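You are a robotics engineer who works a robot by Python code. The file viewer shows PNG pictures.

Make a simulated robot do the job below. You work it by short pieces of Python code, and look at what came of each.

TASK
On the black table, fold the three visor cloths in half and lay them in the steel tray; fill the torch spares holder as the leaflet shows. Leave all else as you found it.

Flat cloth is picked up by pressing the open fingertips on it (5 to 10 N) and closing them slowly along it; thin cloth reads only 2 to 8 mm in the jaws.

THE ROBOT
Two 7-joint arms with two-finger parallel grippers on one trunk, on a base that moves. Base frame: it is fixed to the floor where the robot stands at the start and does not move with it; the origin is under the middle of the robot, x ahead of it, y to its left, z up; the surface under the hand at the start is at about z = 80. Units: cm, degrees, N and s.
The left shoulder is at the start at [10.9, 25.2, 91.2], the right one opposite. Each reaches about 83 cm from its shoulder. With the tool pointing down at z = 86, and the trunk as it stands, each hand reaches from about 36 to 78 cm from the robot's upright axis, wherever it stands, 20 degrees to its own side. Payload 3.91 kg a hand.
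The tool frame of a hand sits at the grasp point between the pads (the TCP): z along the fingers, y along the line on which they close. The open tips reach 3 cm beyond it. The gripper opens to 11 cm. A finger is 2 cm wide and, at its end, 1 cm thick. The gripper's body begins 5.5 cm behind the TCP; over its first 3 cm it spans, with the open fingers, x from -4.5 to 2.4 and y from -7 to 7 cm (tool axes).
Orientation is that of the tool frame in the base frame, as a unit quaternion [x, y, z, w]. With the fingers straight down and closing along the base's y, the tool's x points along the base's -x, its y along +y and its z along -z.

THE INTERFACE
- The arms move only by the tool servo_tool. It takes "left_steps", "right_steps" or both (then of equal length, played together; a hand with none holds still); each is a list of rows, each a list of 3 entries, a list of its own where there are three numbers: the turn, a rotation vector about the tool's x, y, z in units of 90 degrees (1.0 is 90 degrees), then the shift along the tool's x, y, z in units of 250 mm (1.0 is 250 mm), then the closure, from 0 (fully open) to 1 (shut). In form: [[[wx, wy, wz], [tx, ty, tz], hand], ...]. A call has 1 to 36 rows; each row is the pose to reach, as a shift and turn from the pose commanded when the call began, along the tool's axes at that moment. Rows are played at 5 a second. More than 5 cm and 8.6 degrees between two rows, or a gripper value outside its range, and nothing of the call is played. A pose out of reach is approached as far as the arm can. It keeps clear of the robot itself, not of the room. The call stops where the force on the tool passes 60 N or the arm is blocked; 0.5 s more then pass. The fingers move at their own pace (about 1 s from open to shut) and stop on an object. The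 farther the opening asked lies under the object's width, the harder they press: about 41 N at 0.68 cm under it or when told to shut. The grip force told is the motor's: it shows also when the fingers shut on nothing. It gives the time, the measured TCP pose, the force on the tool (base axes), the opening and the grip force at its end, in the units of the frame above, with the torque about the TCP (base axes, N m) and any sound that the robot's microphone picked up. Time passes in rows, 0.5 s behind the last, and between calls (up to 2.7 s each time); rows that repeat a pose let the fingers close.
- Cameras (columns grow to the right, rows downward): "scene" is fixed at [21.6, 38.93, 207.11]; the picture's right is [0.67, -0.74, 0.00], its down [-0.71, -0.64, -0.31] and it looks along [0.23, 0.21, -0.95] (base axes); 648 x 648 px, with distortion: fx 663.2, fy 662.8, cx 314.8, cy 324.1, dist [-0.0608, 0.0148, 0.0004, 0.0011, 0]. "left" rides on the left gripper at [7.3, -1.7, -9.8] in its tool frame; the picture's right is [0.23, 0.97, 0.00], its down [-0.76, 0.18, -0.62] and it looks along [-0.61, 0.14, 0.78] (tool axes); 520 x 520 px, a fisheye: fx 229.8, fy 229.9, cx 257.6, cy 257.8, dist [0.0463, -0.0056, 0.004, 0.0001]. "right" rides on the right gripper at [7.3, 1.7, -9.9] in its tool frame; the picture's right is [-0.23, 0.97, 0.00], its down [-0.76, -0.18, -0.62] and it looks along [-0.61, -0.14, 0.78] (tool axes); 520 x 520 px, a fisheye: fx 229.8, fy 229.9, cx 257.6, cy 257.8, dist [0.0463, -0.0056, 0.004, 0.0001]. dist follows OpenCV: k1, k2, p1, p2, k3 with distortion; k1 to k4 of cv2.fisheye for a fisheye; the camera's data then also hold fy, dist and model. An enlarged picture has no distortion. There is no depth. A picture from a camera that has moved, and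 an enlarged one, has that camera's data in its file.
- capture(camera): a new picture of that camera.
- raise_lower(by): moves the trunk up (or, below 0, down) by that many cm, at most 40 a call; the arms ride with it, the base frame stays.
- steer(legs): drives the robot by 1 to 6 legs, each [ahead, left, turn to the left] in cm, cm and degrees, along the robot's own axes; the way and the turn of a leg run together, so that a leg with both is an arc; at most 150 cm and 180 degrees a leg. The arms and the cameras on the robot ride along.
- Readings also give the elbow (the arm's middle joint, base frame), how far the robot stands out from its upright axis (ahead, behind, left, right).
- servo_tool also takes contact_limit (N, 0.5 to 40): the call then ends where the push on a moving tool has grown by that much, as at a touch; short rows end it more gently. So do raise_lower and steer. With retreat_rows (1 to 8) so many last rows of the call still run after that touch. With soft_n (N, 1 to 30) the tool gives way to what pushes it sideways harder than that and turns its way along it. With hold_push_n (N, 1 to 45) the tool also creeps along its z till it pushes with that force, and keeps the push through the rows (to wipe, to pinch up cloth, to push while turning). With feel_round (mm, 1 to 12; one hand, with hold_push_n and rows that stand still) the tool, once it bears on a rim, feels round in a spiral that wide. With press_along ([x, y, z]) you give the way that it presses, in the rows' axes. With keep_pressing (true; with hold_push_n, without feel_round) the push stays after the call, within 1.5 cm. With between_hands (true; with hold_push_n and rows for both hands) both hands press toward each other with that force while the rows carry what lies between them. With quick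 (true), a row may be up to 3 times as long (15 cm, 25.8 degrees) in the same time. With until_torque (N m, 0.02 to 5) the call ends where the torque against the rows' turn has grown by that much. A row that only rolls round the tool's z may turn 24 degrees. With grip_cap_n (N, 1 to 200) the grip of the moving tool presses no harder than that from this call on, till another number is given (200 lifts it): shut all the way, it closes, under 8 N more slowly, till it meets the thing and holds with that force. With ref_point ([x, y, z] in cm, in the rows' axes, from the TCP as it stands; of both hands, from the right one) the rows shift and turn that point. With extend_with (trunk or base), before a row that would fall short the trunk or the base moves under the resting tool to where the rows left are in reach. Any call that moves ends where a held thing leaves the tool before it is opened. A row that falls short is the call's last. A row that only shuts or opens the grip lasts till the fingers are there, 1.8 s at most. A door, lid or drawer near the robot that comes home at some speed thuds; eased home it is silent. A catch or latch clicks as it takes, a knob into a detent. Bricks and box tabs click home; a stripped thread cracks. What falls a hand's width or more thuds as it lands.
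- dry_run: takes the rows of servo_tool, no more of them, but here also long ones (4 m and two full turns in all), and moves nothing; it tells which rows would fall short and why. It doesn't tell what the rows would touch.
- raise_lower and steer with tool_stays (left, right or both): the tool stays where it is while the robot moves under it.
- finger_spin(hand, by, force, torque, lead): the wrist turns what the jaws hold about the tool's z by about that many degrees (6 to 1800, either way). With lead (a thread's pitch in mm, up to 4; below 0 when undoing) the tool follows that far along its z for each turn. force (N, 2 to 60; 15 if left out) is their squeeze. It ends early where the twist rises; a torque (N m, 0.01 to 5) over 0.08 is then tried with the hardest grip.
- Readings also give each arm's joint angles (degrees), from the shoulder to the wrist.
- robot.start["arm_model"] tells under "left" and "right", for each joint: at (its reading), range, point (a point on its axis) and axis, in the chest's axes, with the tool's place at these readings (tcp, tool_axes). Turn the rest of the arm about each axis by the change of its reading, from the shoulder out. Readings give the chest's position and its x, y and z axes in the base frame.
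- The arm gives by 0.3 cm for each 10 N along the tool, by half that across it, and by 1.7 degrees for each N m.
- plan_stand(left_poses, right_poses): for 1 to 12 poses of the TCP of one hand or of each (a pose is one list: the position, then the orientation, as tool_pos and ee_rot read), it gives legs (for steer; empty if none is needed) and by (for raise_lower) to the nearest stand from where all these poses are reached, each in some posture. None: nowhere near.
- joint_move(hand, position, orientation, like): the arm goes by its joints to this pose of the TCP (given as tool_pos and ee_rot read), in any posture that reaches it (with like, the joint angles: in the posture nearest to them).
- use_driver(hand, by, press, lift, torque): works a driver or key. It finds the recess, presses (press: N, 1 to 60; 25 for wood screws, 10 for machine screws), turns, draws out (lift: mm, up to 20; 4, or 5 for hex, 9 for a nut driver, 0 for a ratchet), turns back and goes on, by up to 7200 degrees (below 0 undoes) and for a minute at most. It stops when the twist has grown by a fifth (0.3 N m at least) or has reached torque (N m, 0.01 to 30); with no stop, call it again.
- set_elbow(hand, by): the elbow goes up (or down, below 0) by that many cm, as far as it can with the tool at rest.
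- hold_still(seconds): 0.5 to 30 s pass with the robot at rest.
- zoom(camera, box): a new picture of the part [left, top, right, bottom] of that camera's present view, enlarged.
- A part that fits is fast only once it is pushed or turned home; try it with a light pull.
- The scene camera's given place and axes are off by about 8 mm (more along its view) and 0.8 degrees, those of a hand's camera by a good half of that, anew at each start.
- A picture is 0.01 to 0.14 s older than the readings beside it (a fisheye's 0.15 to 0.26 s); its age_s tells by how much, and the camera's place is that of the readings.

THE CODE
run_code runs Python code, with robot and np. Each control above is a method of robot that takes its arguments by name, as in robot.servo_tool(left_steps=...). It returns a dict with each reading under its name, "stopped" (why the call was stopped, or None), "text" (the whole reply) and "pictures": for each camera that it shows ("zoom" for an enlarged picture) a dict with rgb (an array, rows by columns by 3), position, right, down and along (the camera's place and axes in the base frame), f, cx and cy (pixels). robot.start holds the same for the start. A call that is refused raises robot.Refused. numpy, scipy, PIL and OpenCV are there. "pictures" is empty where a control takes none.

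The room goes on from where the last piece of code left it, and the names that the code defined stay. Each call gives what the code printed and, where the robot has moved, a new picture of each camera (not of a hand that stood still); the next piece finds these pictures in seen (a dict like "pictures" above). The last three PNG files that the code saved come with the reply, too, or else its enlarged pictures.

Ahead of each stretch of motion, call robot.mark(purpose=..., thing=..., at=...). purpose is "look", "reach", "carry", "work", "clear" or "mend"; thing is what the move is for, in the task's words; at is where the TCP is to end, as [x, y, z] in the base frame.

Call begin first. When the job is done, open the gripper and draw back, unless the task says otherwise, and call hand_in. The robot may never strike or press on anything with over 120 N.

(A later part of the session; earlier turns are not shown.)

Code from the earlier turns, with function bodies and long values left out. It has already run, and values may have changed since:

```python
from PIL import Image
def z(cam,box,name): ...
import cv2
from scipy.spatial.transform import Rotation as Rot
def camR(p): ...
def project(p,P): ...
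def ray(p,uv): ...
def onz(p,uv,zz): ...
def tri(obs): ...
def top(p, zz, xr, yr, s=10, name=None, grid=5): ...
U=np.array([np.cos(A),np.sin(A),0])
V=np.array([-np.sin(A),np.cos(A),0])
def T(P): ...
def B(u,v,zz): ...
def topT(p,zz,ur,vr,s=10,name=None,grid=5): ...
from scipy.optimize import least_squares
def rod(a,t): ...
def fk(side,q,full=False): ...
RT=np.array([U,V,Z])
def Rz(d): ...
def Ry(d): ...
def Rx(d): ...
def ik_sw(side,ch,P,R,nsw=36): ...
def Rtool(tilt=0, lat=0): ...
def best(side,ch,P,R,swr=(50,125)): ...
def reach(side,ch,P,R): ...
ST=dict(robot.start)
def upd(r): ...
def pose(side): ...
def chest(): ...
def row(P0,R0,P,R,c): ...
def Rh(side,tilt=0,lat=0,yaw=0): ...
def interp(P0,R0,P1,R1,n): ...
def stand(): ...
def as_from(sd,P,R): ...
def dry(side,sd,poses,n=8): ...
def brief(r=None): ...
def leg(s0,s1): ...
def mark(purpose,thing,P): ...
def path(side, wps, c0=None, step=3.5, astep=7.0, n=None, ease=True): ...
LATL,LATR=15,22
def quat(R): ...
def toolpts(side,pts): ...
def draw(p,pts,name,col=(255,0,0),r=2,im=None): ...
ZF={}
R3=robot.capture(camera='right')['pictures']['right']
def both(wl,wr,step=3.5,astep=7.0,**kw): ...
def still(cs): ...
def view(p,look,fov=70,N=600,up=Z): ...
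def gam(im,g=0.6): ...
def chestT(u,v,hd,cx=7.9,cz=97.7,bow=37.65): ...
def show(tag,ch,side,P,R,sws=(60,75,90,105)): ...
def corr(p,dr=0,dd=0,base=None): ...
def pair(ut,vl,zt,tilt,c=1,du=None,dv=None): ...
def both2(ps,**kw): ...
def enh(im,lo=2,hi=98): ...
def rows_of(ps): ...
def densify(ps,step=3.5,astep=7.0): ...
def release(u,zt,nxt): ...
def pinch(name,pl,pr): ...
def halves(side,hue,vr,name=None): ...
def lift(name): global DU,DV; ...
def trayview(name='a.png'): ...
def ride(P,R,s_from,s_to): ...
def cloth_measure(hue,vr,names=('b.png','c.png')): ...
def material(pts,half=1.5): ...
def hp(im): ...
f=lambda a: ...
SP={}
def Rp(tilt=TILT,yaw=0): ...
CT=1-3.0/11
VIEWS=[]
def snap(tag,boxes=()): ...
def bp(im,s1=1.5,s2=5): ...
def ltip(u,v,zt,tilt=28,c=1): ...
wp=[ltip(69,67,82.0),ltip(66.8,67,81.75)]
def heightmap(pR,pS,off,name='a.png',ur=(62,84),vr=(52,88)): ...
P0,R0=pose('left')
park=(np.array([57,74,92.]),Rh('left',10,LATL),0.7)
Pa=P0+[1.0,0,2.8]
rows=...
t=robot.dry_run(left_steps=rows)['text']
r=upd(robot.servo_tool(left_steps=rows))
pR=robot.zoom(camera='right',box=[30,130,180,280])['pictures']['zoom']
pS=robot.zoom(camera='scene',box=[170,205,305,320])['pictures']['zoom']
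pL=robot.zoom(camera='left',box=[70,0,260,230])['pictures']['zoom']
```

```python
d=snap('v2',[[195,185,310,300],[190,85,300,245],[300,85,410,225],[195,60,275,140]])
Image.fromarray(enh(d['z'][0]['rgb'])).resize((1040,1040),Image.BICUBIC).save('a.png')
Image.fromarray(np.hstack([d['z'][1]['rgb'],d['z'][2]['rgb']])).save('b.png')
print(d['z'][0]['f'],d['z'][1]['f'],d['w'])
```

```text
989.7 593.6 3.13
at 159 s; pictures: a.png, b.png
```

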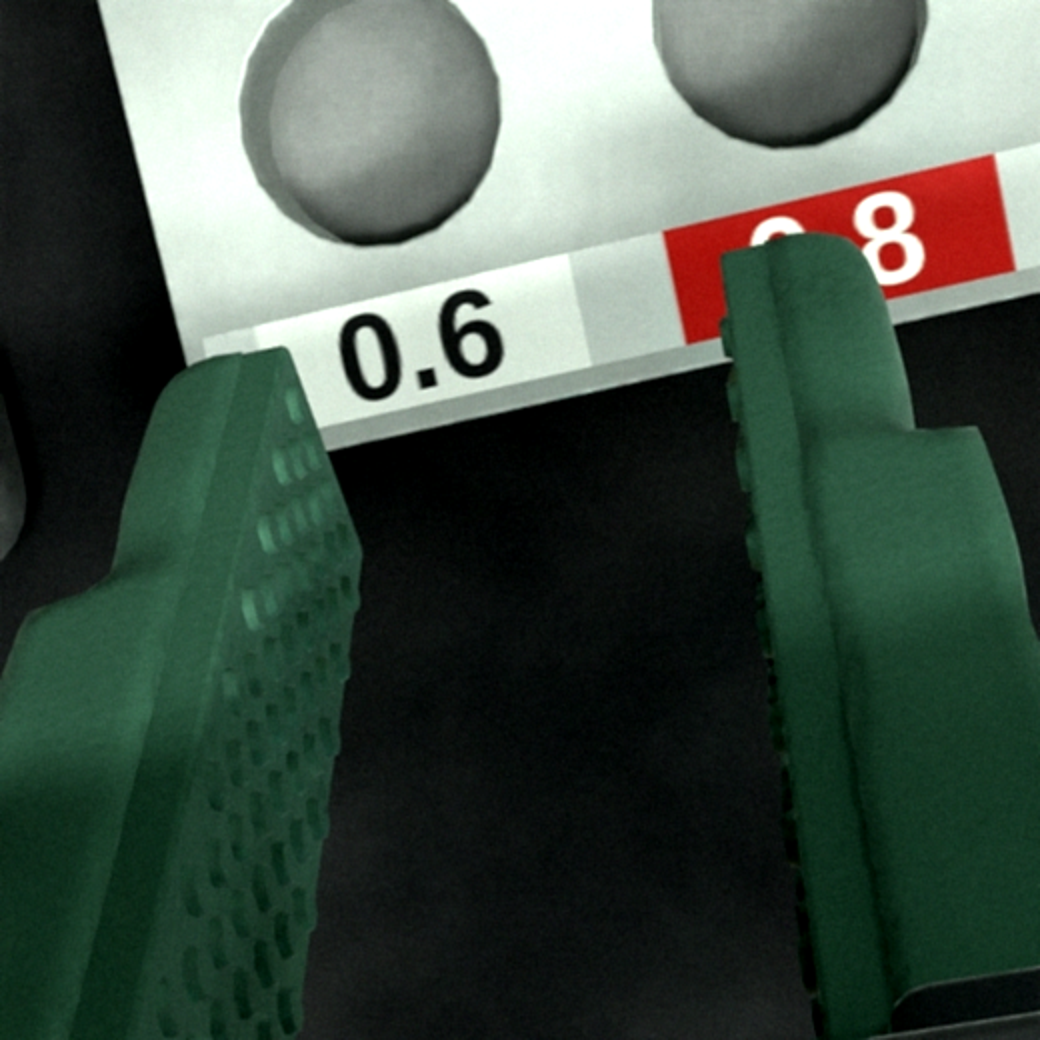

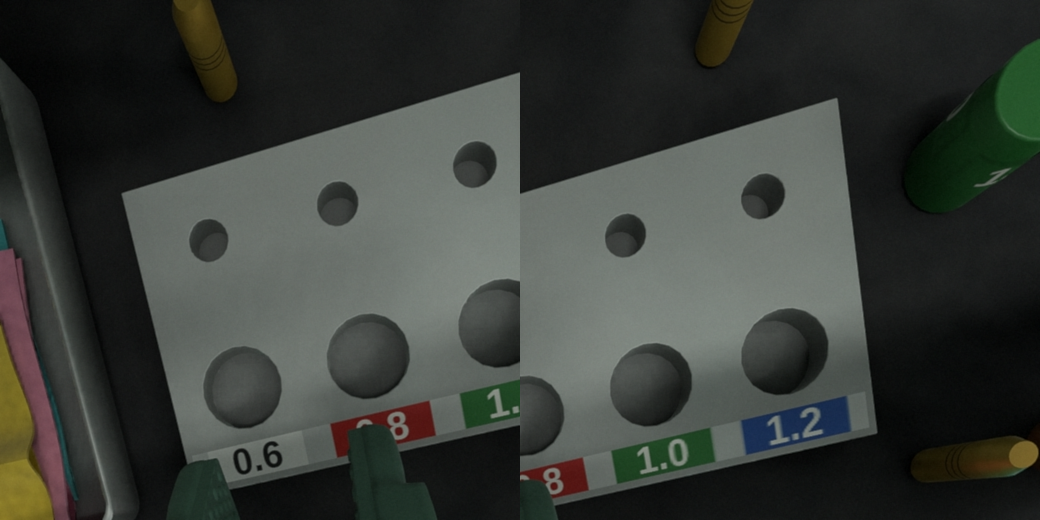

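```python
def cam_in_tool(p,P,R):  # P,R: tool in table axes
    return R.T@(T(p['position'])-P), R.T@RT@camR(p).T
for d_ in VIEWS: print(d_['tag'],cam_in_tool(d_['full'],d_['P'],d_['R'])[0])
CT0,CR0=cam_in_tool(d['full'],d['P'],d['R']); print(CT0,np.round(CR0.T,3))
def rayc(p,uv,full): return camR(full)@ray(p,uv)   # ray in the camera's own axes
fo=[(rayc(d['z'][0],(287/2-0.25,347/2-0.25),d['full']),-1,3.13,1),(rayc(d['z'][0],(722/2-0.25,255/2-0.25),d['full']),1,3.13,1),(rayc(d['z'][0],(362/2-0.25,552/2-0.25),d['full']),-1,3.13,-1),
    (rayc(ZF['right',0],(274,132),R3),-1,5.92,1),(rayc(ZF['right',1],(146,117),R3),1,5.92,1),(rayc(ZF['right',0],(328,257),R3),-1,5.92,-1)]
def resf(x):
    Rr=Rot.from_rotvec(np.radians(x[3:6])).as_matrix()@CR0; o=CT0+x[:3]; r=[]
    for dc,s,w,sx in fo:
        X=np.array([sx*x[6],s*(w/2+x[7]),3.0]); v_=Rr.T@(X-o); v_/=np.linalg.norm(v_); r+=list(np.cross(v_,dc)*15/0.015)
    return np.r_[r,x[:3]/0.4,x[3:6]/0.4,(x[6]-0.9)/0.2,x[7]/0.05]
s_=least_squares(resf,np.r_[np.zeros(6),0.9,0]); print(s_.x,np.abs(s_.fun).max())
def holes(p,zz=81.8,guess=None,s=40):
    # returns rim centres and radii of the 8 holes in table axes
    out={}
    for nm,(u0,v0,r0) in guess.items():
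        c=np.array([u0,v0])
        for it in range(3):
            ang=np.linspace(0,2*np.pi,72,endpoint=False); w_=(0.7,0.3,0.15)[it]; rr=np.arange(max(r0-w_,0.1),r0+w_,0.01)
            Pt=np.stack([c[0]+np.outer(np.cos(ang),rr),c[1]+np.outer(np.sin(ang),rr)],-1).reshape(-1,2)
            uv=project(p,np.outer(Pt[:,0],U)+np.outer(Pt[:,1],V)+[0,0,zz]).astype(np.float32).reshape(len(ang),len(rr),2)
            if uv.min()<1 or uv.max()>p['rgb'].shape[0]-2: c=None;break
            g=cv2.remap(cv2.GaussianBlur(p['rgb'].astype(np.float32).mean(2),(0,0),0.8),uv[...,0],uv[...,1],cv2.INTER_CUBIC)
            dg=cv2.GaussianBlur(np.gradient(g,axis=1),(0,0),sigmaX=1.5,sigmaY=0.01); j=dg.argmax(1); e=np.c_[c[0]+np.cos(ang)*rr[j],c[1]+np.sin(ang)*rr[j]]
            f=least_squares(lambda x:np.r_[np.hypot(*(e-x[:2]).T)-x[2],(x[2]-r0)*(5 if it==0 else 0.5)],[c[0],c[1],r0],loss='cauchy',f_scale=0.03); c=f.x[:2]; rad=f.x[2]; q_=np.mean(np.abs(f.fun[:-1])<0.04)
        if c is not None: out[nm]=(c[0],c[1],rad,q_)
    return out
def guess(du,dv): return {**{'s%d'%i:(74.95+du,48.16-5.27*i+dv,0.8) for i in range(4)},**{'b%d'%i:(69.09+du,48.16-5.27*i+dv,1.64) for i in range(4)}}
_=topT(d['full'],81.8,(58,86),(22,56),28,'a.png',2)
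```

```text
v0 [ 7.22  1.76 -9.73]
v1 [ 7.23  1.75 -9.73]
v2 [ 7.24  1.75 -9.73]
[ 7.24  1.75 -9.73] [[-0.23  0.97  0.  ]
 [-0.76 -0.18 -0.62]
 [-0.61 -0.14  0.78]]
[ 0.23  0.24 -0.03 -0.21  0.08  0.05  0.94  0.04] 0.8726358844721588
at 159 s; pictures: a.png
```

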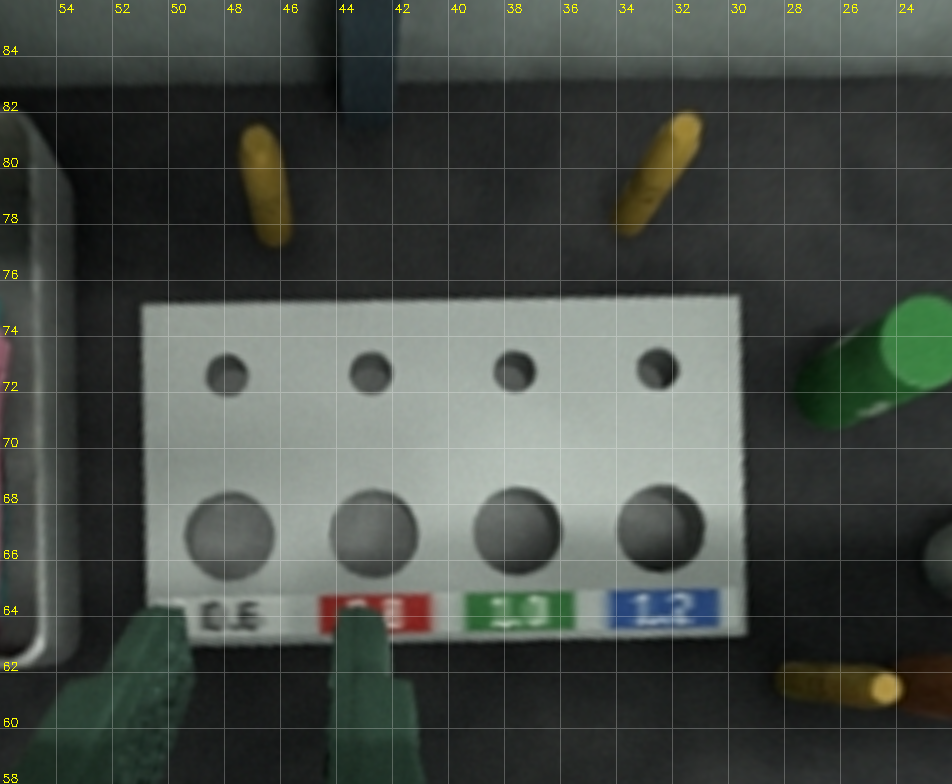

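```python
CAL=s_.x[:6].copy()
def fix(p,d_,cal=None):
    cal=CAL if cal is None else cal
    Rb=RT.T@d_['R']; M=Rb@Rot.from_rotvec(np.radians(cal[3:6])).as_matrix()@Rb.T
    q=dict(p); q['position']=np.array(p['position'])+Rb@cal[:3]
    for k_ in('right','down','along'): q[k_]=M@np.array(p[k_])
    return q
GA=1.8
def tcp(G,R=None): R=Rp() if R is None else R; return np.array(G,float)-GA*R[:,2]
def go(wps,step=2.5,astep=6,c0=None,**kw):
    rows=path('right',wps,step=step,astep=astep,c0=c0)
    if len(rows)>36: rows=path('right',wps,n=36,c0=c0)
    t=robot.dry_run(right_steps=rows)['text']; assert t.startswith('every'),t
    r=upd(robot.servo_tool(right_steps=rows,**kw)); b1_(r); return r
def b1_(r):
    if r.get('stopped'): print('STOPPED:',r['stopped'])
    P,R=pose('right'); print('G',P+GA*R[:,2],'rot err',np.degrees(Rot.from_matrix(R@Rp().T).as_rotvec()),'w',ST['right_grip_width'],'gf',ST['right_gripper_force'],'F',T(ST['right_wrist_force']),'E',T(ST['right_elbow']).round(0),'q',np.round(ST['right_joint angles']),'t',ST['time_s'])
    for k_ in r:
        if 'sound' in k_ or 'heard' in k_: print(k_,r[k_])
def boxat(p,X,h=45):
    u,v=project(p,B(*X))[0]; return [int(u-h),int(v-h),int(u+h),int(v+h)]
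def look(tag,Xs,h=45):
    d_=snap(tag); d_['z']=[robot.zoom(camera='right',box=boxat(d_['full'],X,h))['pictures']['zoom'] for X in Xs]; return d_
mark('reach','contact tip',tcp([76.9,46.45,87.4]))
r=go([(tcp([71,46,90.5]),Rp(),CT),(tcp([76.9,46.45,87.4]),Rp(),CT)])
d=look('v3',[[79,46.45,82],[72.7,47.9,81.5],[72.8,35,81.5]],55)
Image.fromarray(np.hstack([gam(x['rgb'],0.7) for x in d['z'][:2]])).save('a.png')
_=topT(fix(d['full'],d),80.1,(62,88),(26,56),30,'b.png',2)
```

```text
G [76.92 46.46 87.31] rot err [-0.05  0.02 -0.12] w 3.13 gf 0.0 F [-0.94 -0.35  1.7 ] E [ 57.  17. 102.] q [ 138.   11.  -92.   60. -111.   89.   77.] t 160.5
at 160 s; pictures: scene, right, a.png, b.png
```

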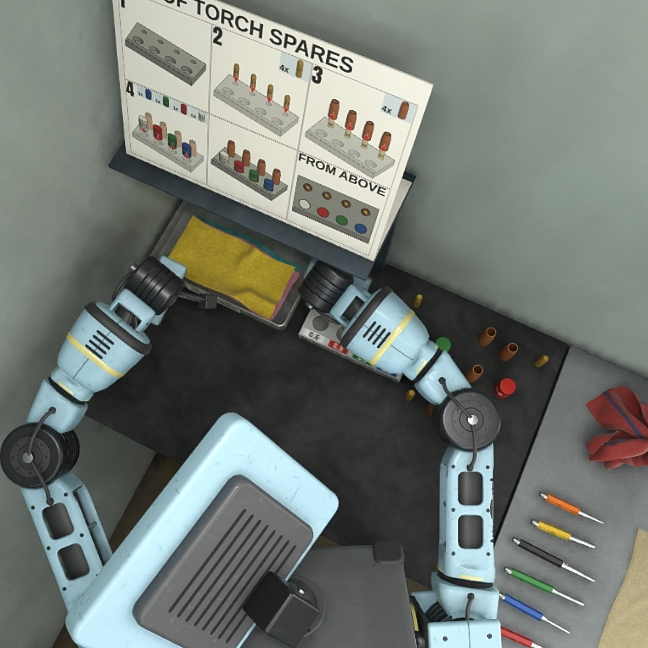

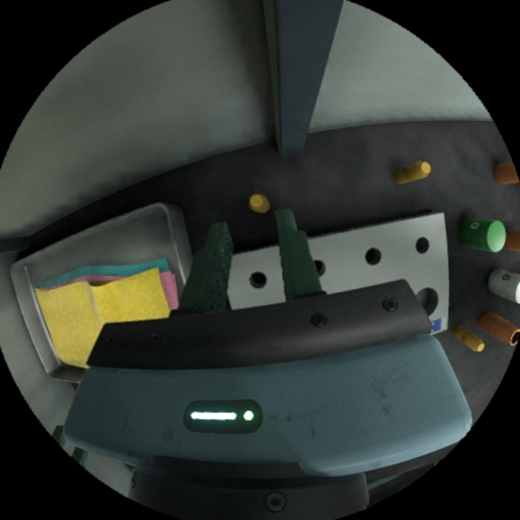

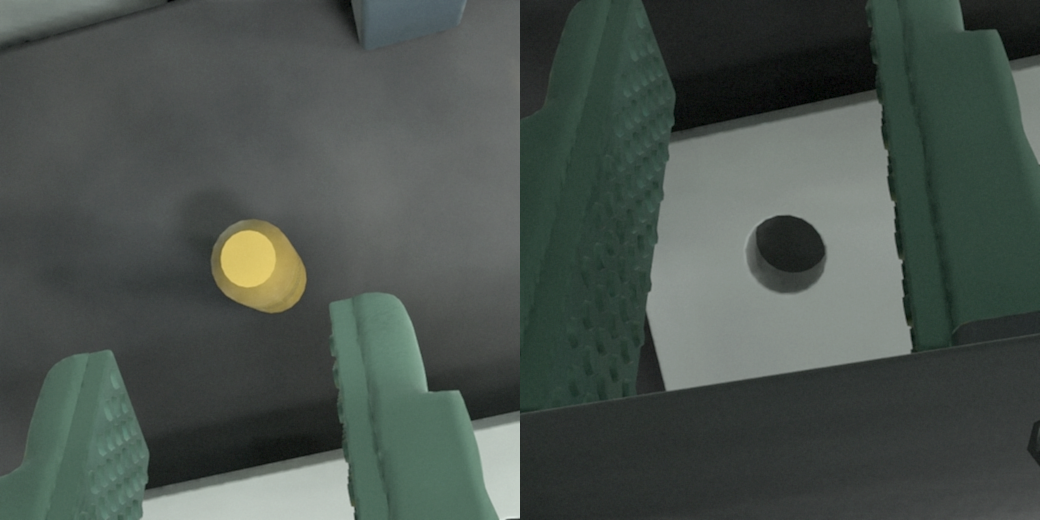

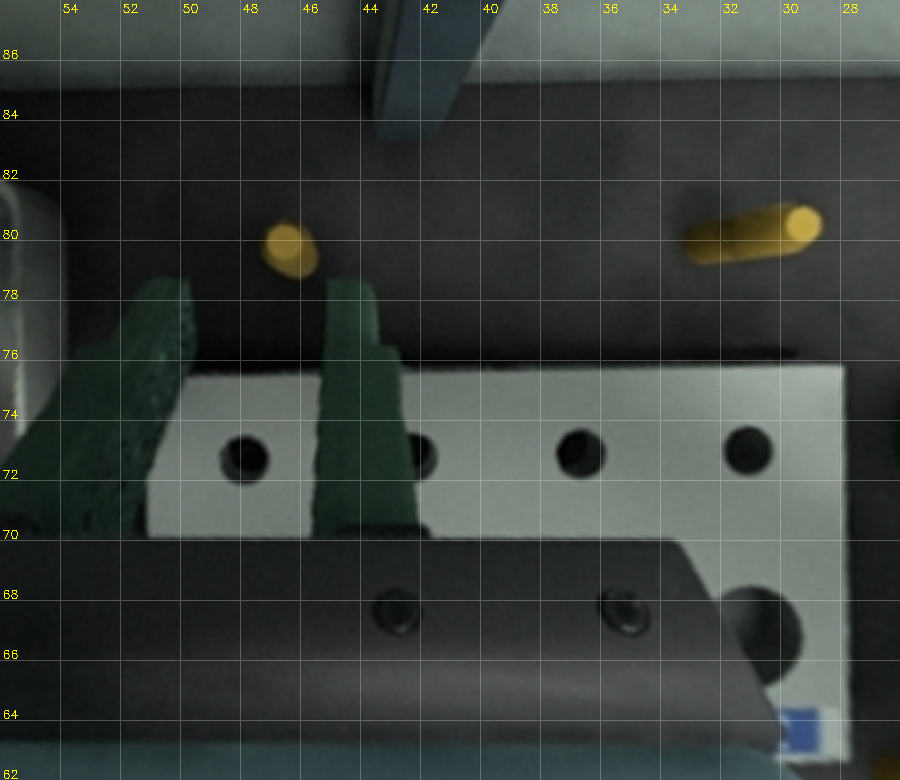

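```python
OBS={}
def addobs(d_,g,names=None,zz=81.6,show=True):
    o={}
    for p in [d_['full']]+[x for x in d_['z'] if x['f']>500]:
        h=holes(fix(p,d_),zz,{k_:v_ for k_,v_ in g.items() if names is None or k_ in names})
        for k_,(u,v,rad,q_) in h.items():
            if q_>0.75:
                X=B(u,v,zz); f_=fix(d_['full'],d_); dc=camR(f_)@(X-f_['position']); dist=np.linalg.norm(dc)
                o[k_]=(dc/dist,rad/dist,(u,v,rad,q_),p is not d_['full'])
    OBS[d_['tag']]=(d_,o)
    if show: print(d_['tag'],{k_:(np.round(v_[2],2).tolist(),v_[3]) for k_,v_ in o.items()})
g0={**{'s%d'%i:(72.9+0.06*i,47.7-5.2*i,0.79) for i in range(4)},**{'b%d'%i:(67.15+0.06*i,47.6-5.2*i,1.62) for i in range(4)}}
for d_ in VIEWS: addobs(d_,g0,names=None if d_['tag']!='v3' else ['s0','s2','s3'])
def hole_xyz(h,nm):
    i=int(nm[1]); return np.r_[h[:2],h[3]]+Rz(h[2])@[0 if nm[0]=='s' else -h[5],-h[4]*i,0]
def ba(tags,sp=0.06,sr=0.12,verbose=True,x0=None):
    def res(x):
        r=list(resf(x[:8])); h=x[8:14]
        for n,t_ in enumerate(tags):
            d_,o=OBS[t_]; e=x[14+6*n:20+6*n]; R=Rot.from_rotvec(np.radians(e[3:])).as_matrix()@d_['R']; P=d_['P']+e[:3]
            Rc_=R@Rot.from_rotvec(np.radians(x[3:6])).as_matrix()@CR0; oc=P+R@(CT0+x[:3])
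            for nm,(dc,_,_,zm) in o.items():
                v_=Rc_.T@(hole_xyz(h,nm)-oc); L=np.linalg.norm(v_); r+=list(np.cross(v_/L,dc)*L/(0.012 if zm else 0.03))
            r+=list(e[:3]/sp)+list(e[3:]/sr)
        r+=[(h[4]-5.25)/0.04,(h[5]/h[4]-5.865/5.27)/0.003]
        return np.array(r)
    x=np.r_[CAL,0.94,0.04,72.9,47.7,0.7,81.6,5.22,5.8,np.zeros(6*len(tags))]
    s=least_squares(res,x,loss='soft_l1',f_scale=2)
    if verbose:
        print('cal',s.x[:8],'holder',s.x[8:14],'rms',np.sqrt(np.mean(s.fun**2)).round(2))
        for n,t_ in enumerate(tags): print('  ',t_,s.x[14+6*n:20+6*n])
    return s.x
x=ba(['v0','v1','v2','v3'])
```

```text
v0 {'b2': ([67.29, 37.08, 1.58, 0.78], False)}
v1 {'s1': ([73.01, 42.4, 0.75, 0.78], False), 'b1': ([67.21, 42.31, 1.61, 0.76], False), 'b2': ([67.32, 37.14, 1.6, 0.76], False)}
v2 {'s2': ([73.05, 37.18, 0.78, 1.0], True), 'b1': ([67.17, 42.29, 1.62, 1.0], True), 'b2': ([67.25, 37.08, 1.62, 1.0], True), 's0': ([72.9, 47.6, 0.79, 1.0], True), 's1': ([72.97, 42.38, 0.79, 1.0], True), 'b0': ([67.08, 47.52, 1.63, 1.0], True), 's3': ([73.13, 31.98, 0.78, 1.0], True), 'b3': ([67.32, 31.88, 1.62, 1.0], True)}
v3 {'s0': ([72.96, 47.58, 0.79, 1.0], True), 's2': ([73.17, 37.18, 0.79, 1.0], True), 's3': ([73.27, 32.0, 0.79, 1.0], True)}
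cal [ 0.24  0.17 -0.05 -0.45  0.1  -0.05  0.94  0.04] holder [72.97 47.58  0.94 81.49  5.24  5.84] rms 0.29
   v0 [ 0.01  0.01 -0.    0.01 -0.01  0.  ]
   v1 [-0.04 -0.01  0.02 -0.02  0.02 -0.01]
   v2 [ 0.03  0.   -0.02 -0.   -0.02  0.04]
   v3 [ 0.    0.   -0.   -0.01 -0.   -0.04]
at 160 s; pictures: none, as the robot has not moved
```

```python
CAL=x[:6].copy(); HOLD=x[8:14].copy()
def disc(p,c,zz,r0,sign=-1,w0=0.35,chan=None,arc=None):
    c=np.array(c[:2],float)
    for it in range(4):
        ang=np.linspace(0,2*np.pi,72,endpoint=False) if arc is None else np.radians(np.linspace(*arc,48)); w_=(w0,w0*0.6,0.12,0.07)[it]; rr=np.arange(max(r0-w_,0.03),r0+w_,0.005)
        Pt=np.stack([c[0]+np.outer(np.cos(ang),rr),c[1]+np.outer(np.sin(ang),rr)],-1).reshape(-1,2)
        uv=project(p,np.outer(Pt[:,0],U)+np.outer(Pt[:,1],V)+[0,0,zz]).astype(np.float32).reshape(len(ang),len(rr),2)
        im=p['rgb'].astype(np.float32); im=im.mean(2) if chan is None else chan(im)
        g=cv2.remap(cv2.GaussianBlur(im,(0,0),0.9),uv[...,0],uv[...,1],cv2.INTER_CUBIC)
        dg=cv2.GaussianBlur(np.gradient(g,axis=1),(0,0),sigmaX=2.5,sigmaY=0.01); dg=np.abs(dg) if sign==0 else sign*dg
        j=dg.argmax(1); e=np.c_[c[0]+np.cos(ang)*rr[j],c[1]+np.sin(ang)*rr[j]]
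        f=least_squares(lambda x:np.r_[np.hypot(*(e-x[:2]).T)-x[2],(x[2]-r0)*(6 if it<2 else 0.5)],[c[0],c[1],r0],loss='cauchy',f_scale=0.02); c=f.x[:2]
        if it>=2: r0=f.x[2]
    return np.r_[c,f.x[2],np.mean(np.abs(f.fun[:-1])<0.025)]
def ring(c,zz,r,n=24): return [B(c[0]+r*np.cos(a),c[1]+r*np.sin(a),zz) for a in np.linspace(0,2*np.pi,n,endpoint=False)]
v2=VIEWS[2]; p3=fix(d['z'][0],d); p2=fix(v2['z'][3],v2)
c=disc(p3,T(onz(p3,(248,259),84.6)),84.6,0.45); print(c)
c2=disc(p2,c,84.6,c[2]); print(c2)
X,e=tri([(p3,project(p3,B(c[0],c[1],84.6))[0]),(p2,project(p2,B(c2[0],c2[1],84.6))[0])]); X=T(X); print(X,e)
ims=[draw(p,ring(X,X[2],c[2])+ring(X,80.05,0.68)+ring(X,83.7,0.68),None,(255,0,0),1,gam(p['rgb'],0.6)) for p in (p3,p2)]
Image.fromarray(np.hstack(ims)).save('a.png')
```

```text
[79.39 46.05  0.45  1.  ]
[79.19 46.01  0.48  0.64]
[79.42 46.06 84.29] [0.01, 0.01]
at 160 s; pictures: a.png
```

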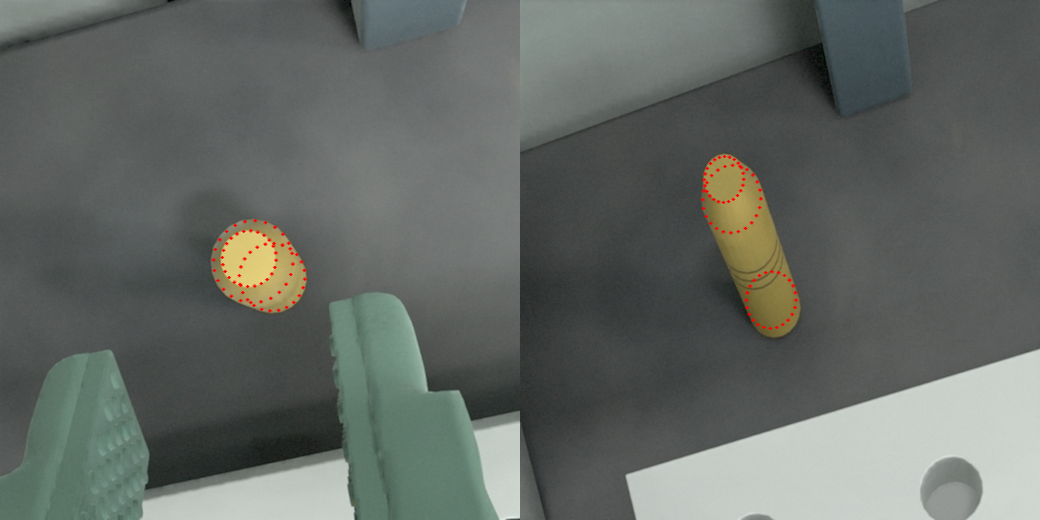

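```python
def G_(): P,R=pose('right'); return P+GA*R[:,2]
def grab(thing,c,gz,copen,via=None):
    G=np.array([c[0],c[1],gz]); mark('reach',thing,tcp(G)); P0,R0=pose('right')
    rows=path('right',(via or [])+[(tcp(G),Rp(),copen)],step=0.9,astep=5,c0=copen)
    rows+=[rows[-1]]+[[rows[-1][0],rows[-1][1],1.0]]
    r=upd(robot.servo_tool(right_steps=rows)); b1_(r); return r
r=grab('contact tip',X,83.3,CT); assert not r['stopped']
GG=G_(); print('peg minus G',X-GG)
H=hole_xyz(HOLD,'s0'); off=np.array([X[0]-GG[0],0,0])
Gh=np.r_[H[:2]-off[:2],GG[2]+2.3]
mark('carry','contact tip',tcp(Gh))
r=go([(tcp(GG+[0,0,1.5]),Rp(),1),(tcp(GG+[-1.2,0.2,2.8]),Rp(),1),(tcp(Gh+[0.8,-0.2,0.5]),Rp(),1),(tcp(Gh),Rp(),1)],step=1.2,c0=1)
d=look('v4',[G_(),hole_xyz(HOLD,'s1')+[-1,-2.5,0],hole_xyz(HOLD,'s3')+[-1,0,0]],45)
Image.fromarray(np.hstack([gam(x['rgb'],0.7) for x in d['z'][:2]])).save('a.png')
```

```text
G [79.45 46.05 83.38] rot err [ 0.06  0.01 -0.09] w 1.28 gf 40.7 F [-1.06 -0.42  2.3 ] E [ 58.  17. 100.] q [ 134.   10.  -93.   55. -112.   84.   75.] t 162.4
peg minus G [-0.03  0.01  0.91]
G [72.98 47.59 85.65] rot err [0.06 0.01 0.38] w 1.28 gf 40.8 F [-1.09 -0.52  1.  ] E [ 57.  17. 102.] q [ 137.   11.  -92.   68. -112.   91.   84.] t 164.6
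at 165 s; pictures: scene, right, a.png
```

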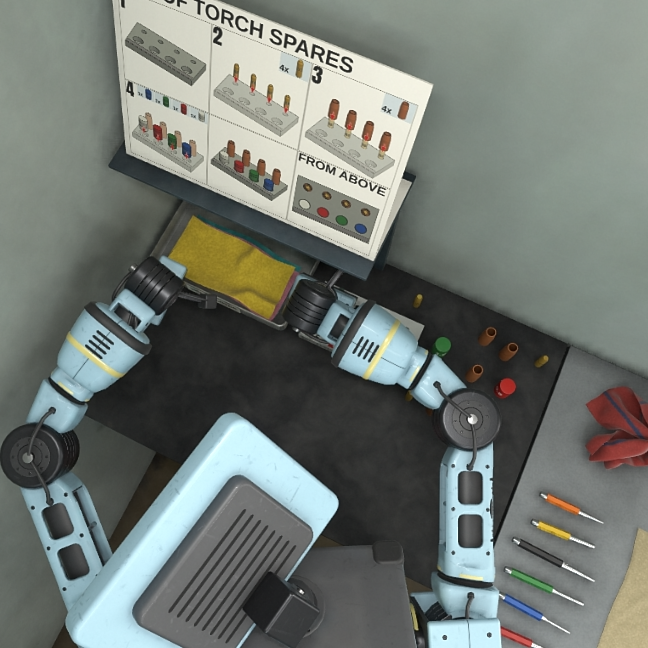

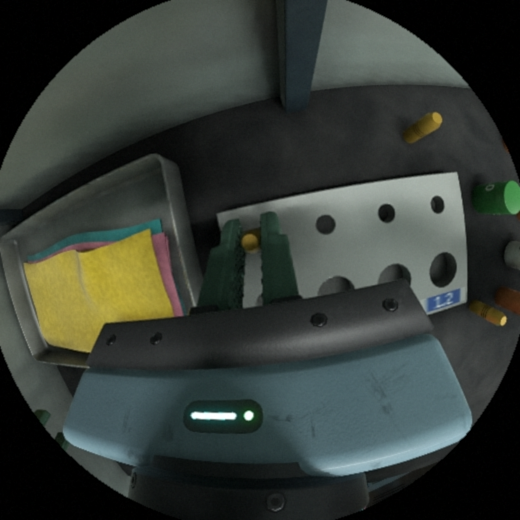

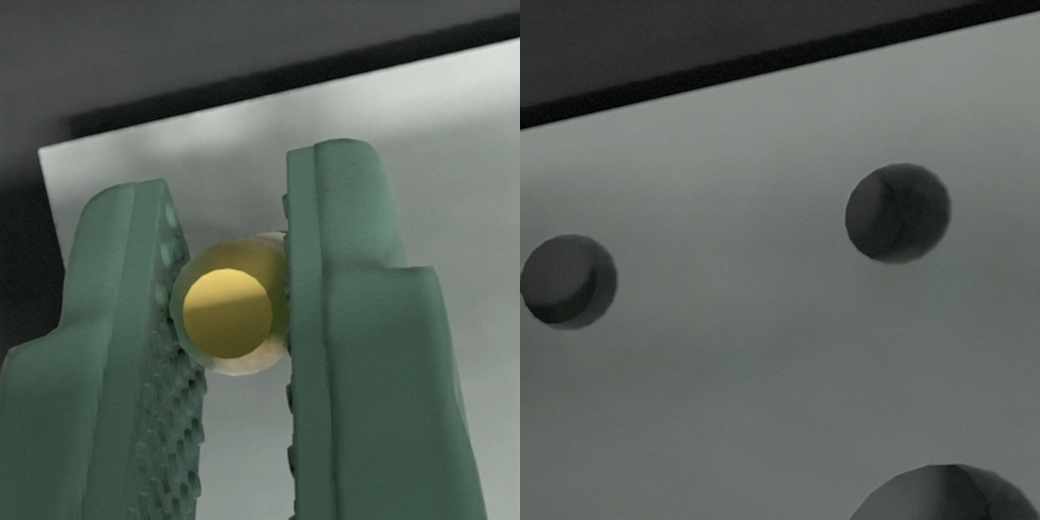

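```python
def gH(names=None): return {nm:(*hole_xyz(HOLD,nm)[:2],0.79 if nm[0]=='s' else 1.63) for nm in [a+str(i) for a in 'sb' for i in range(4)] if names is None or nm in names}
def hole_shift(d_,names):
    ds=[]
    for p in d_['z']:
        for nm,(u,v,rad,q_) in holes(fix(p,d_),HOLD[3],gH(names)).items():
            if q_>0.85 and abs(rad-gH()[nm][2])<0.06: ds.append(np.array([u,v])-hole_xyz(HOLD,nm)[:2]); print('  ',nm,ds[-1],round(rad,2))
    return np.mean(ds,0) if ds else None
print(hole_shift(d,['s1','s2','s3','b3']))
p=fix(d['z'][0],d); zt_=G_()[2]+0.91
c=disc(p,T(onz(p,(228,313),zt_)),zt_,0.45,w0=0.15); print('top',c,'G',G_(),'hole',H)
Image.fromarray(draw(p,ring(H,81.5,0.79)+ring(c,zt_,0.45)+ring(c,zt_-4.55,0.68),None,(255,0,0),1,gam(p['rgb'],0.7))).resize((900,900),Image.BICUBIC).save('a.png')
```

```text
s2 [-0.25  0.02] 0.8
   s3 [-0.25  0.04] 0.79
[-0.25  0.03]
top [72.87 47.65  0.43  0.67] G [72.98 47.59 85.65] hole [72.97 47.58 81.49]
at 165 s; pictures: a.png
```

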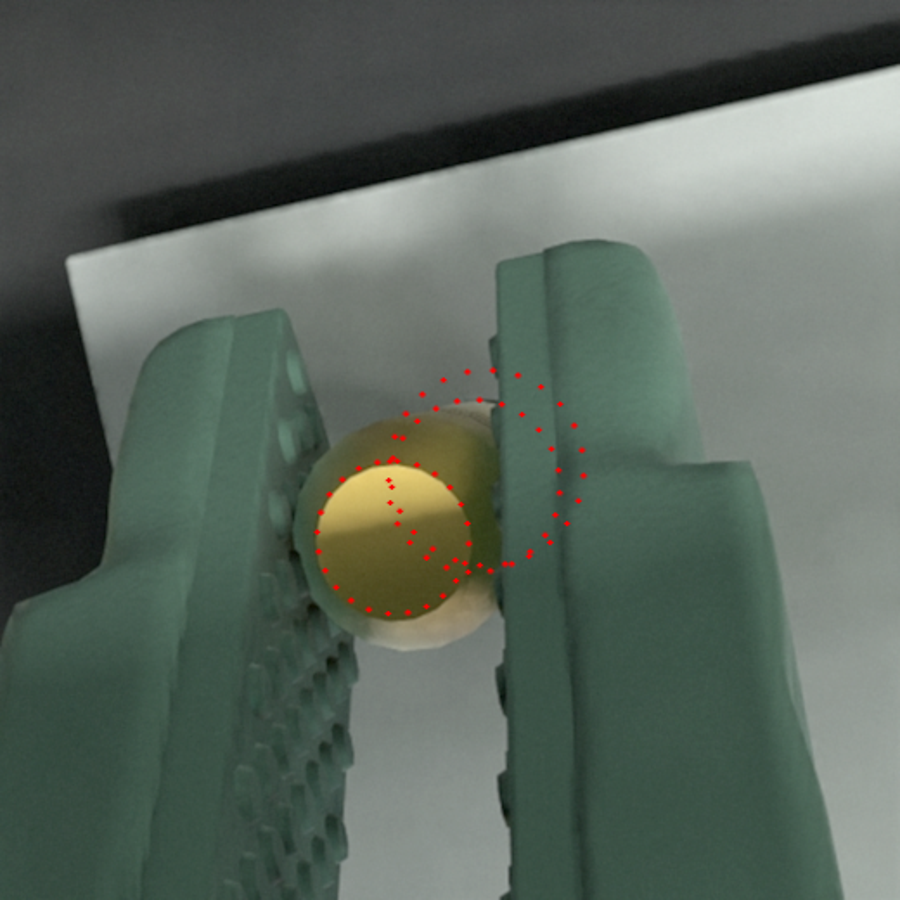

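```python
def insert(thing,dxy,drop,lim=5,pre=0.2,step=0.4):
    P0,R0=pose('right'); d0=np.r_[dxy,0]; mark('carry',thing,P0+d0-[0,0,drop])
    zs=[pre*0.5,pre]+list(np.linspace(pre,drop,int(np.ceil((drop-pre)/step))+1)[1:])
    r=upd(robot.servo_tool(right_steps=[row(P0,R0,P0+d0-[0,0,z_],R0,1) for z_ in zs],contact_limit=lim)); b1_(r); return r
r=insert('contact tip',[-0.13,-0.04],2.15); print(r['text'][:300])
d=look('v5',[G_(),hole_xyz(HOLD,'s1')+[-1,-2.5,0]],50); print(hole_shift(d,['s1','s2']))
Image.fromarray(np.hstack([gam(x['rgb'],0.7) for x in d['z'][:2]])).save('a.png')
```

```text
STOPPED: stopped in row 7 (right hand): the force on the tool changed by as much as was asked; the commanded pose now lies on the row's line, as far along as the tool got
G [72.91 47.47 83.88] rot err [ 0.22 -0.38  0.44] w 1.28 gf 41.1 F [-0.3  -0.33  2.2 ] E [ 58.  17. 101.] q [ 136.   11.  -94.   70. -112.   89.   86.] t 166.8
time_s: 166.8
left_tool_pos: [33.94, 87.01, 91.98]
left_ee_rot: [0.796, -0.585, -0.05, -0.149]
left_wrist_force: [-0.1, -0.5, 0.1]
left_torque: [0.04, 0.0, -0.03]
left_grip_width: 3.28
left_gripper_force: 0.0
left_joint angles: [142.9, 25.9, -92.1, 67.6, 84.1, -92.9, 103.1]
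left_elbow: [2.09, 77.12,
   s2 [-0.12 -0.08] 0.8
[-0.12 -0.08]
at 167 s; pictures: scene, right, a.png
```

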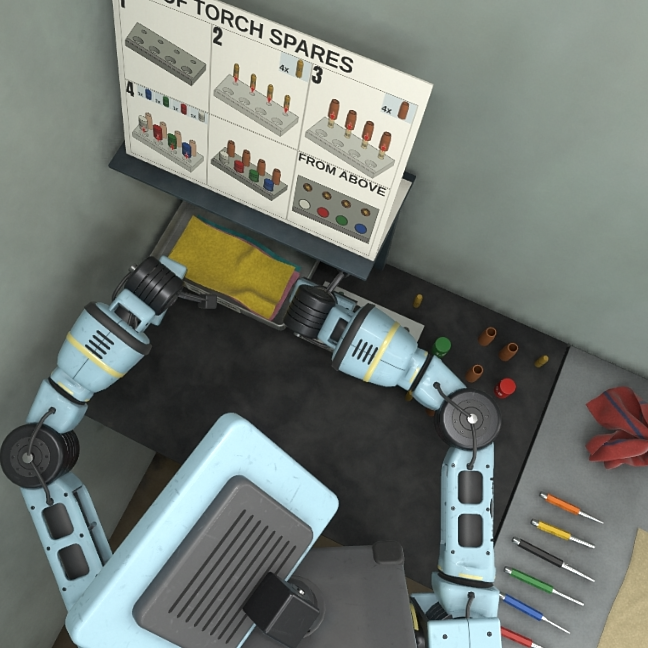

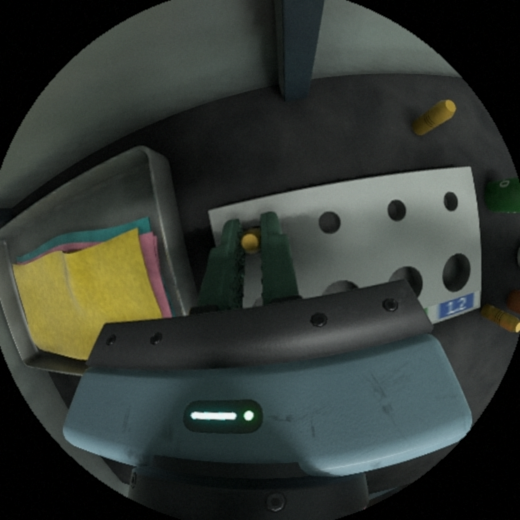

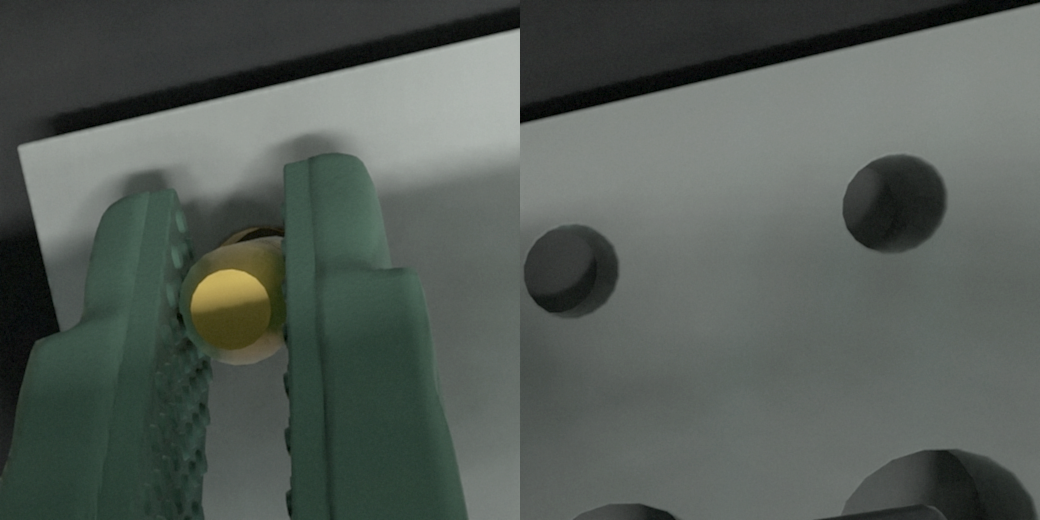

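```python
def s2a(p): return np.r_[HOLD[:2],0]+Rz(HOLD[2])@(np.r_[p[0]-74.94,p[1]-48.17,0]*0.994)+[-0.1,0,0]
EST={k_:s2a(v_) for k_,v_ in SP.items()}; print({k_:v_[:2].round(1).tolist() for k_,v_ in EST.items()})
def let_go_and_go(thing,nxt_thing,copen,up,wps,step=3.0):
    # open, rise straight, then travel along wps (G positions with closure)
    P0,R0=pose('right'); G=G_(); mark('clear',thing,tcp(G+[-0.5,0,up]))
    rows=[row(P0,R0,P0,R0,copen)]
    way=[(tcp(G+[-0.2,0,up*0.5]),Rp(),copen),(tcp(G+[-0.5,0,up]),Rp(),copen)]
    rows+=[row(P0,R0,*w) for w in [(tcp(G+[0,0,up*0.2]),Rp(),copen)]+way]
    r=upd(robot.servo_tool(right_steps=rows)) if wps is None else None
    if wps is None: b1_(r); return r
    pts=[way[-1]]+[(tcp(g),Rp(),c_) for g,c_ in wps]
    L=np.r_[0,np.cumsum([np.linalg.norm(b[0]-a[0]) for a,b in zip(pts[:-1],pts[1:])])]; n=int(np.ceil(L[-1]/step))+1
    t=np.arange(1,n+1)/n; t=t-0.35*np.sin(2*np.pi*t)/(2*np.pi)
    rows+=[row(P0,R0,[np.interp(s,L,[p[0][i] for p in pts]) for i in range(3)],Rp(),np.interp(s,L,[p[2] for p in pts])) for s in t*L[-1]]
    tx=robot.dry_run(right_steps=rows)['text']; assert tx.startswith('every'),tx
    mark('reach',nxt_thing,pts[-1][0])
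    r=upd(robot.servo_tool(right_steps=rows)); b1_(r); return r
def find_top(tag,c,zt_,r0,name='a.png',h=50,w0=0.45,sign=-1,chan=None):
    d_=look(tag,[[c[0],c[1],zt_-1.5]],h); p=fix(d_['z'][0],d_); f=disc(p,c,zt_,r0,w0=w0,sign=sign,chan=chan); print('top',f,'moved from guess',f[:2]-np.array(c[:2]))
    Image.fromarray(draw(p,ring(f,zt_,f[2])+ring(f,79.75,{0.45:0.68}.get(r0,1.15 if r0<1.2 else 1.5)),None,(255,0,0),1,gam(p['rgb'],0.7))).save(name)
    return f
e=EST['T2']
r=let_go_and_go('contact tip','contact tip',CT,3.8,[([74,42,88],CT),([e[0]-2.3,e[1],87.3],CT)])
f=find_top('v6',e,84.3,0.45)
```

```text
{'T2': [79.9, 32.2], 'T4': [61.7, 25.7], 'T3': [79.4, 5.6], 'N1': [79.1, 17.0], 'N2': [78.1, 12.1], 'N3': [71.1, 16.5], 'N4': [61.5, 20.7], 'green': [73.1, 24.2], 'white': [66.3, 19.1], 'red': [71.1, 10.0], 'blue': [62.5, 12.0], 'T1': [79.5, 46.1]}
G [77.48 32.27 87.25] rot err [-0.24  0.42 -0.07] w 2.96 gf 0.1 F [-0.84 -0.38  1.7 ] E [ 60.   3. 102.] q [ 140.   36.  -92.   89. -110.   90.   80.] t 169.8
top [79.75 32.3   0.46  1.  ] moved from guess [-0.15  0.06]
at 170 s; pictures: scene, right, a.png
```

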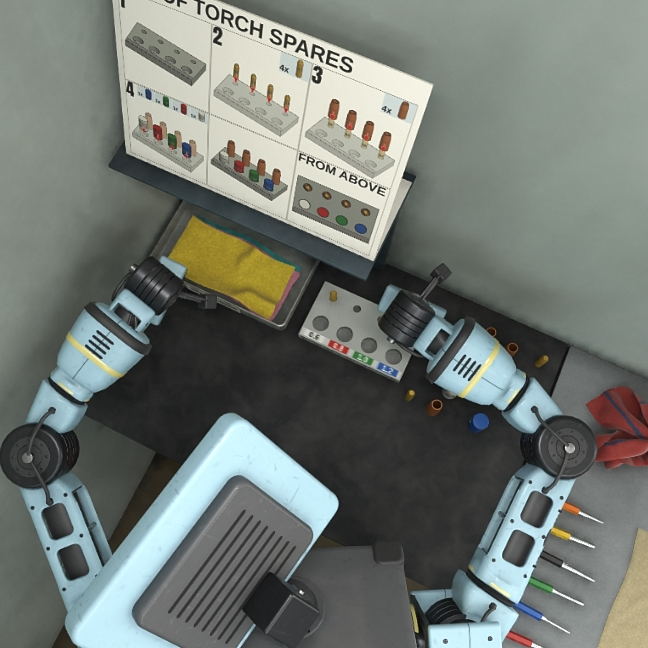

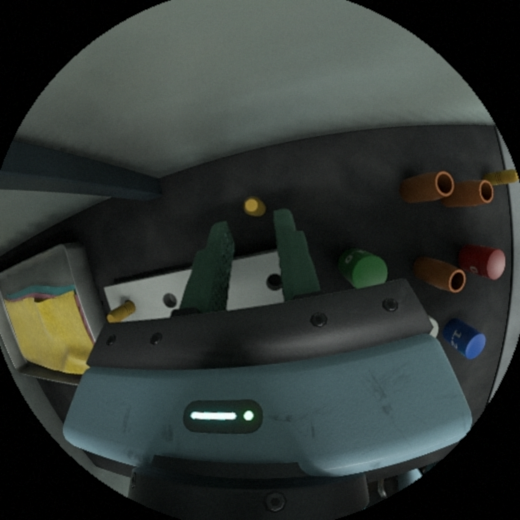

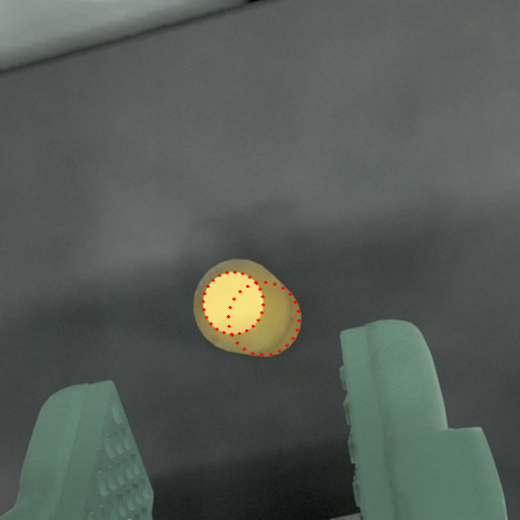

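```python
def carry(thing,hole,lift_,via=(),bias=(-0.1,0),step=1.6):
    GG=G_(); H=hole_xyz(HOLD,hole); Gh=np.r_[H[:2]+bias,GG[2]+lift_]
    mark('carry',thing,tcp(Gh))
    pts=[GG+[0,0,1.5]]+[np.array(v_,float) for v_ in via]; dirn=(pts[-1]-Gh)*[1,1,0]; dirn/=np.linalg.norm(dirn)
    pts+=[Gh+dirn*0.8+[0,0,0.5],Gh]
    return go([(tcp(g),Rp(),1) for g in pts],step=step,c0=1)
def check(tag,hole,others,top_dz,r0,rbody,length,name='a.png',w0=0.2,sign=-1,chan=None,arc=None,hz=45):
    d_=look(tag,[G_()]+[hole_xyz(HOLD,o) for o in others],hz); sh=[]
    for p,o in zip(d_['z'][1:],others):
        h=holes(fix(p,d_),HOLD[3],gH([o]))
        if o in h:
            u,v,rad,q_=h[o]; e=np.array([u,v])-hole_xyz(HOLD,o)[:2]; print('  ',o,e,round(rad,2),round(q_,2))
            if q_>0.6 and abs(rad-gH()[o][2])<0.06: sh.append(e)
    sh=np.mean(sh,0); H=hole_xyz(HOLD,hole)+np.r_[sh,0]
    p=fix(d_['z'][0],d_); G=G_(); zt_=G[2]+top_dz; c=disc(p,G[:2]+[-0.05,0.04],zt_,r0,w0=w0,sign=sign,chan=chan,arc=arc)
    print('top',c,'G',G,'hole',H,'move',H[:2]-c[:2])
    im=draw(p,ring(c,zt_,c[2])+ring(c,zt_-length,rbody),None,(255,0,0),1,gam(p['rgb'],0.7)); draw(p,ring(H,81.5,gH()[hole][2]),name,(0,0,255),1,im)
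    return H[:2]-c[:2]
r=grab('contact tip',f,83.3,CT); assert not r['stopped'] and 1.1<ST['right_grip_width']<1.5
GG=G_(); dz=84.3-GG[2]
r=carry('contact tip','s1',2.3,[GG+[-1.2,1.5,2.9]])
mv=check('v7','s1',['s2','s3'],dz,0.45,0.68,4.55)
```

```text
G [79.85 32.27 83.33] rot err [ 0.06  0.01 -0.09] w 1.28 gf 41.1 F [-0.81 -0.28  1.7 ] E [ 60.   3. 100.] q [ 136.   36.  -93.   86. -113.   86.   79.] t 171.9
G [72.88 42.37 85.67] rot err [-0.03  0.16 -0.13] w 1.28 gf 41.0 F [-0.94 -0.35  0.7 ] E [ 59.  12. 102.] q [ 138.   20.  -92.   81. -111.   92.   88.] t 174.7
   s2 [-0.12 -0.07] 0.8 1.0
   s3 [-0.12 -0.08] 0.8 1.0
top [72.78 42.46  0.44  0.78] G [72.88 42.37 85.67] hole [72.93 42.27 81.49] move [ 0.15 -0.19]
at 175 s; pictures: scene, right, a.png
```

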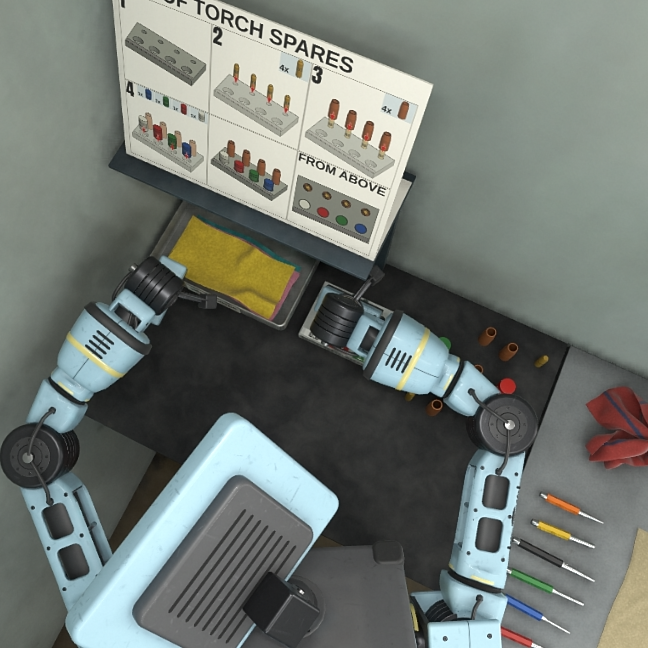

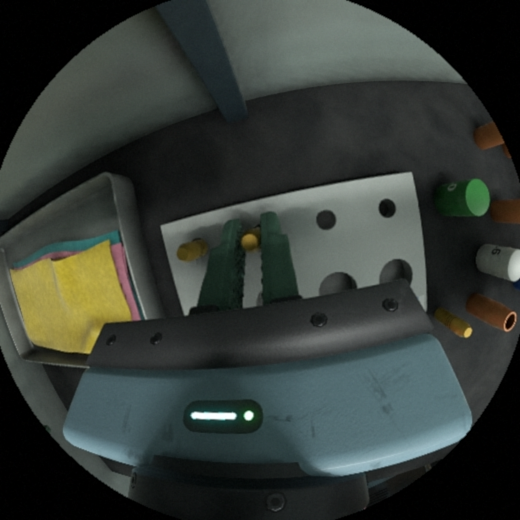

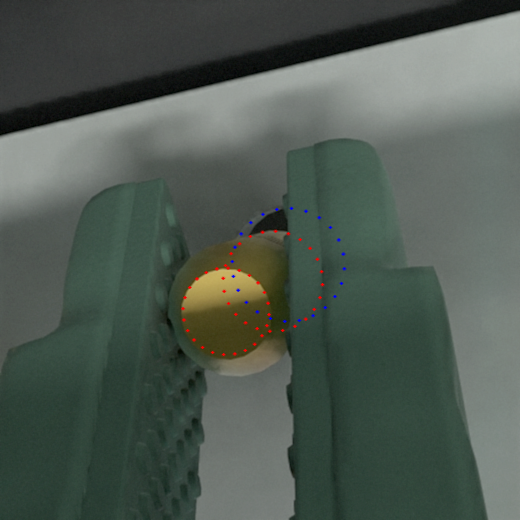

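```python
r=insert('contact tip',[0.15,-0.16],2.15)
assert G_()[2]<84.05
e=EST['T3']
r=let_go_and_go('contact tip','contact tip',CT,4.0,[([74.5,34,88.5],CT),([76.5,21,89],CT),([e[0]-2.5,e[1]+1.5,88.8],CT),([e[0]-2.3,e[1],87.5],CT)],step=3.2)
f=find_top('v8',e,84.3,0.45)
```

```text
STOPPED: stopped in row 7 (right hand): the force on the tool changed by as much as was asked; the commanded pose now lies on the row's line, as far along as the tool got
G [73.02 42.23 83.79] rot err [-0.03  0.16 -0.13] w 1.28 gf 41.1 F [-1.07 -0.1   2.1 ] E [ 59.  12. 101.] q [ 136.   21.  -93.   82. -112.   91.   89.] t 176.9
G [77.13  5.61 87.5 ] rot err [-0.02 -0.35  0.02] w 2.96 gf 0.1 F [-1.03 -0.32  1.5 ] E [ 50. -20.  98.] q [ 140.   79.  -88.  112. -109.   88.   60.] t 181.0
top [79.16  5.67  0.46  1.  ] moved from guess [-0.26  0.07]
at 181 s; pictures: scene, right, a.png
```

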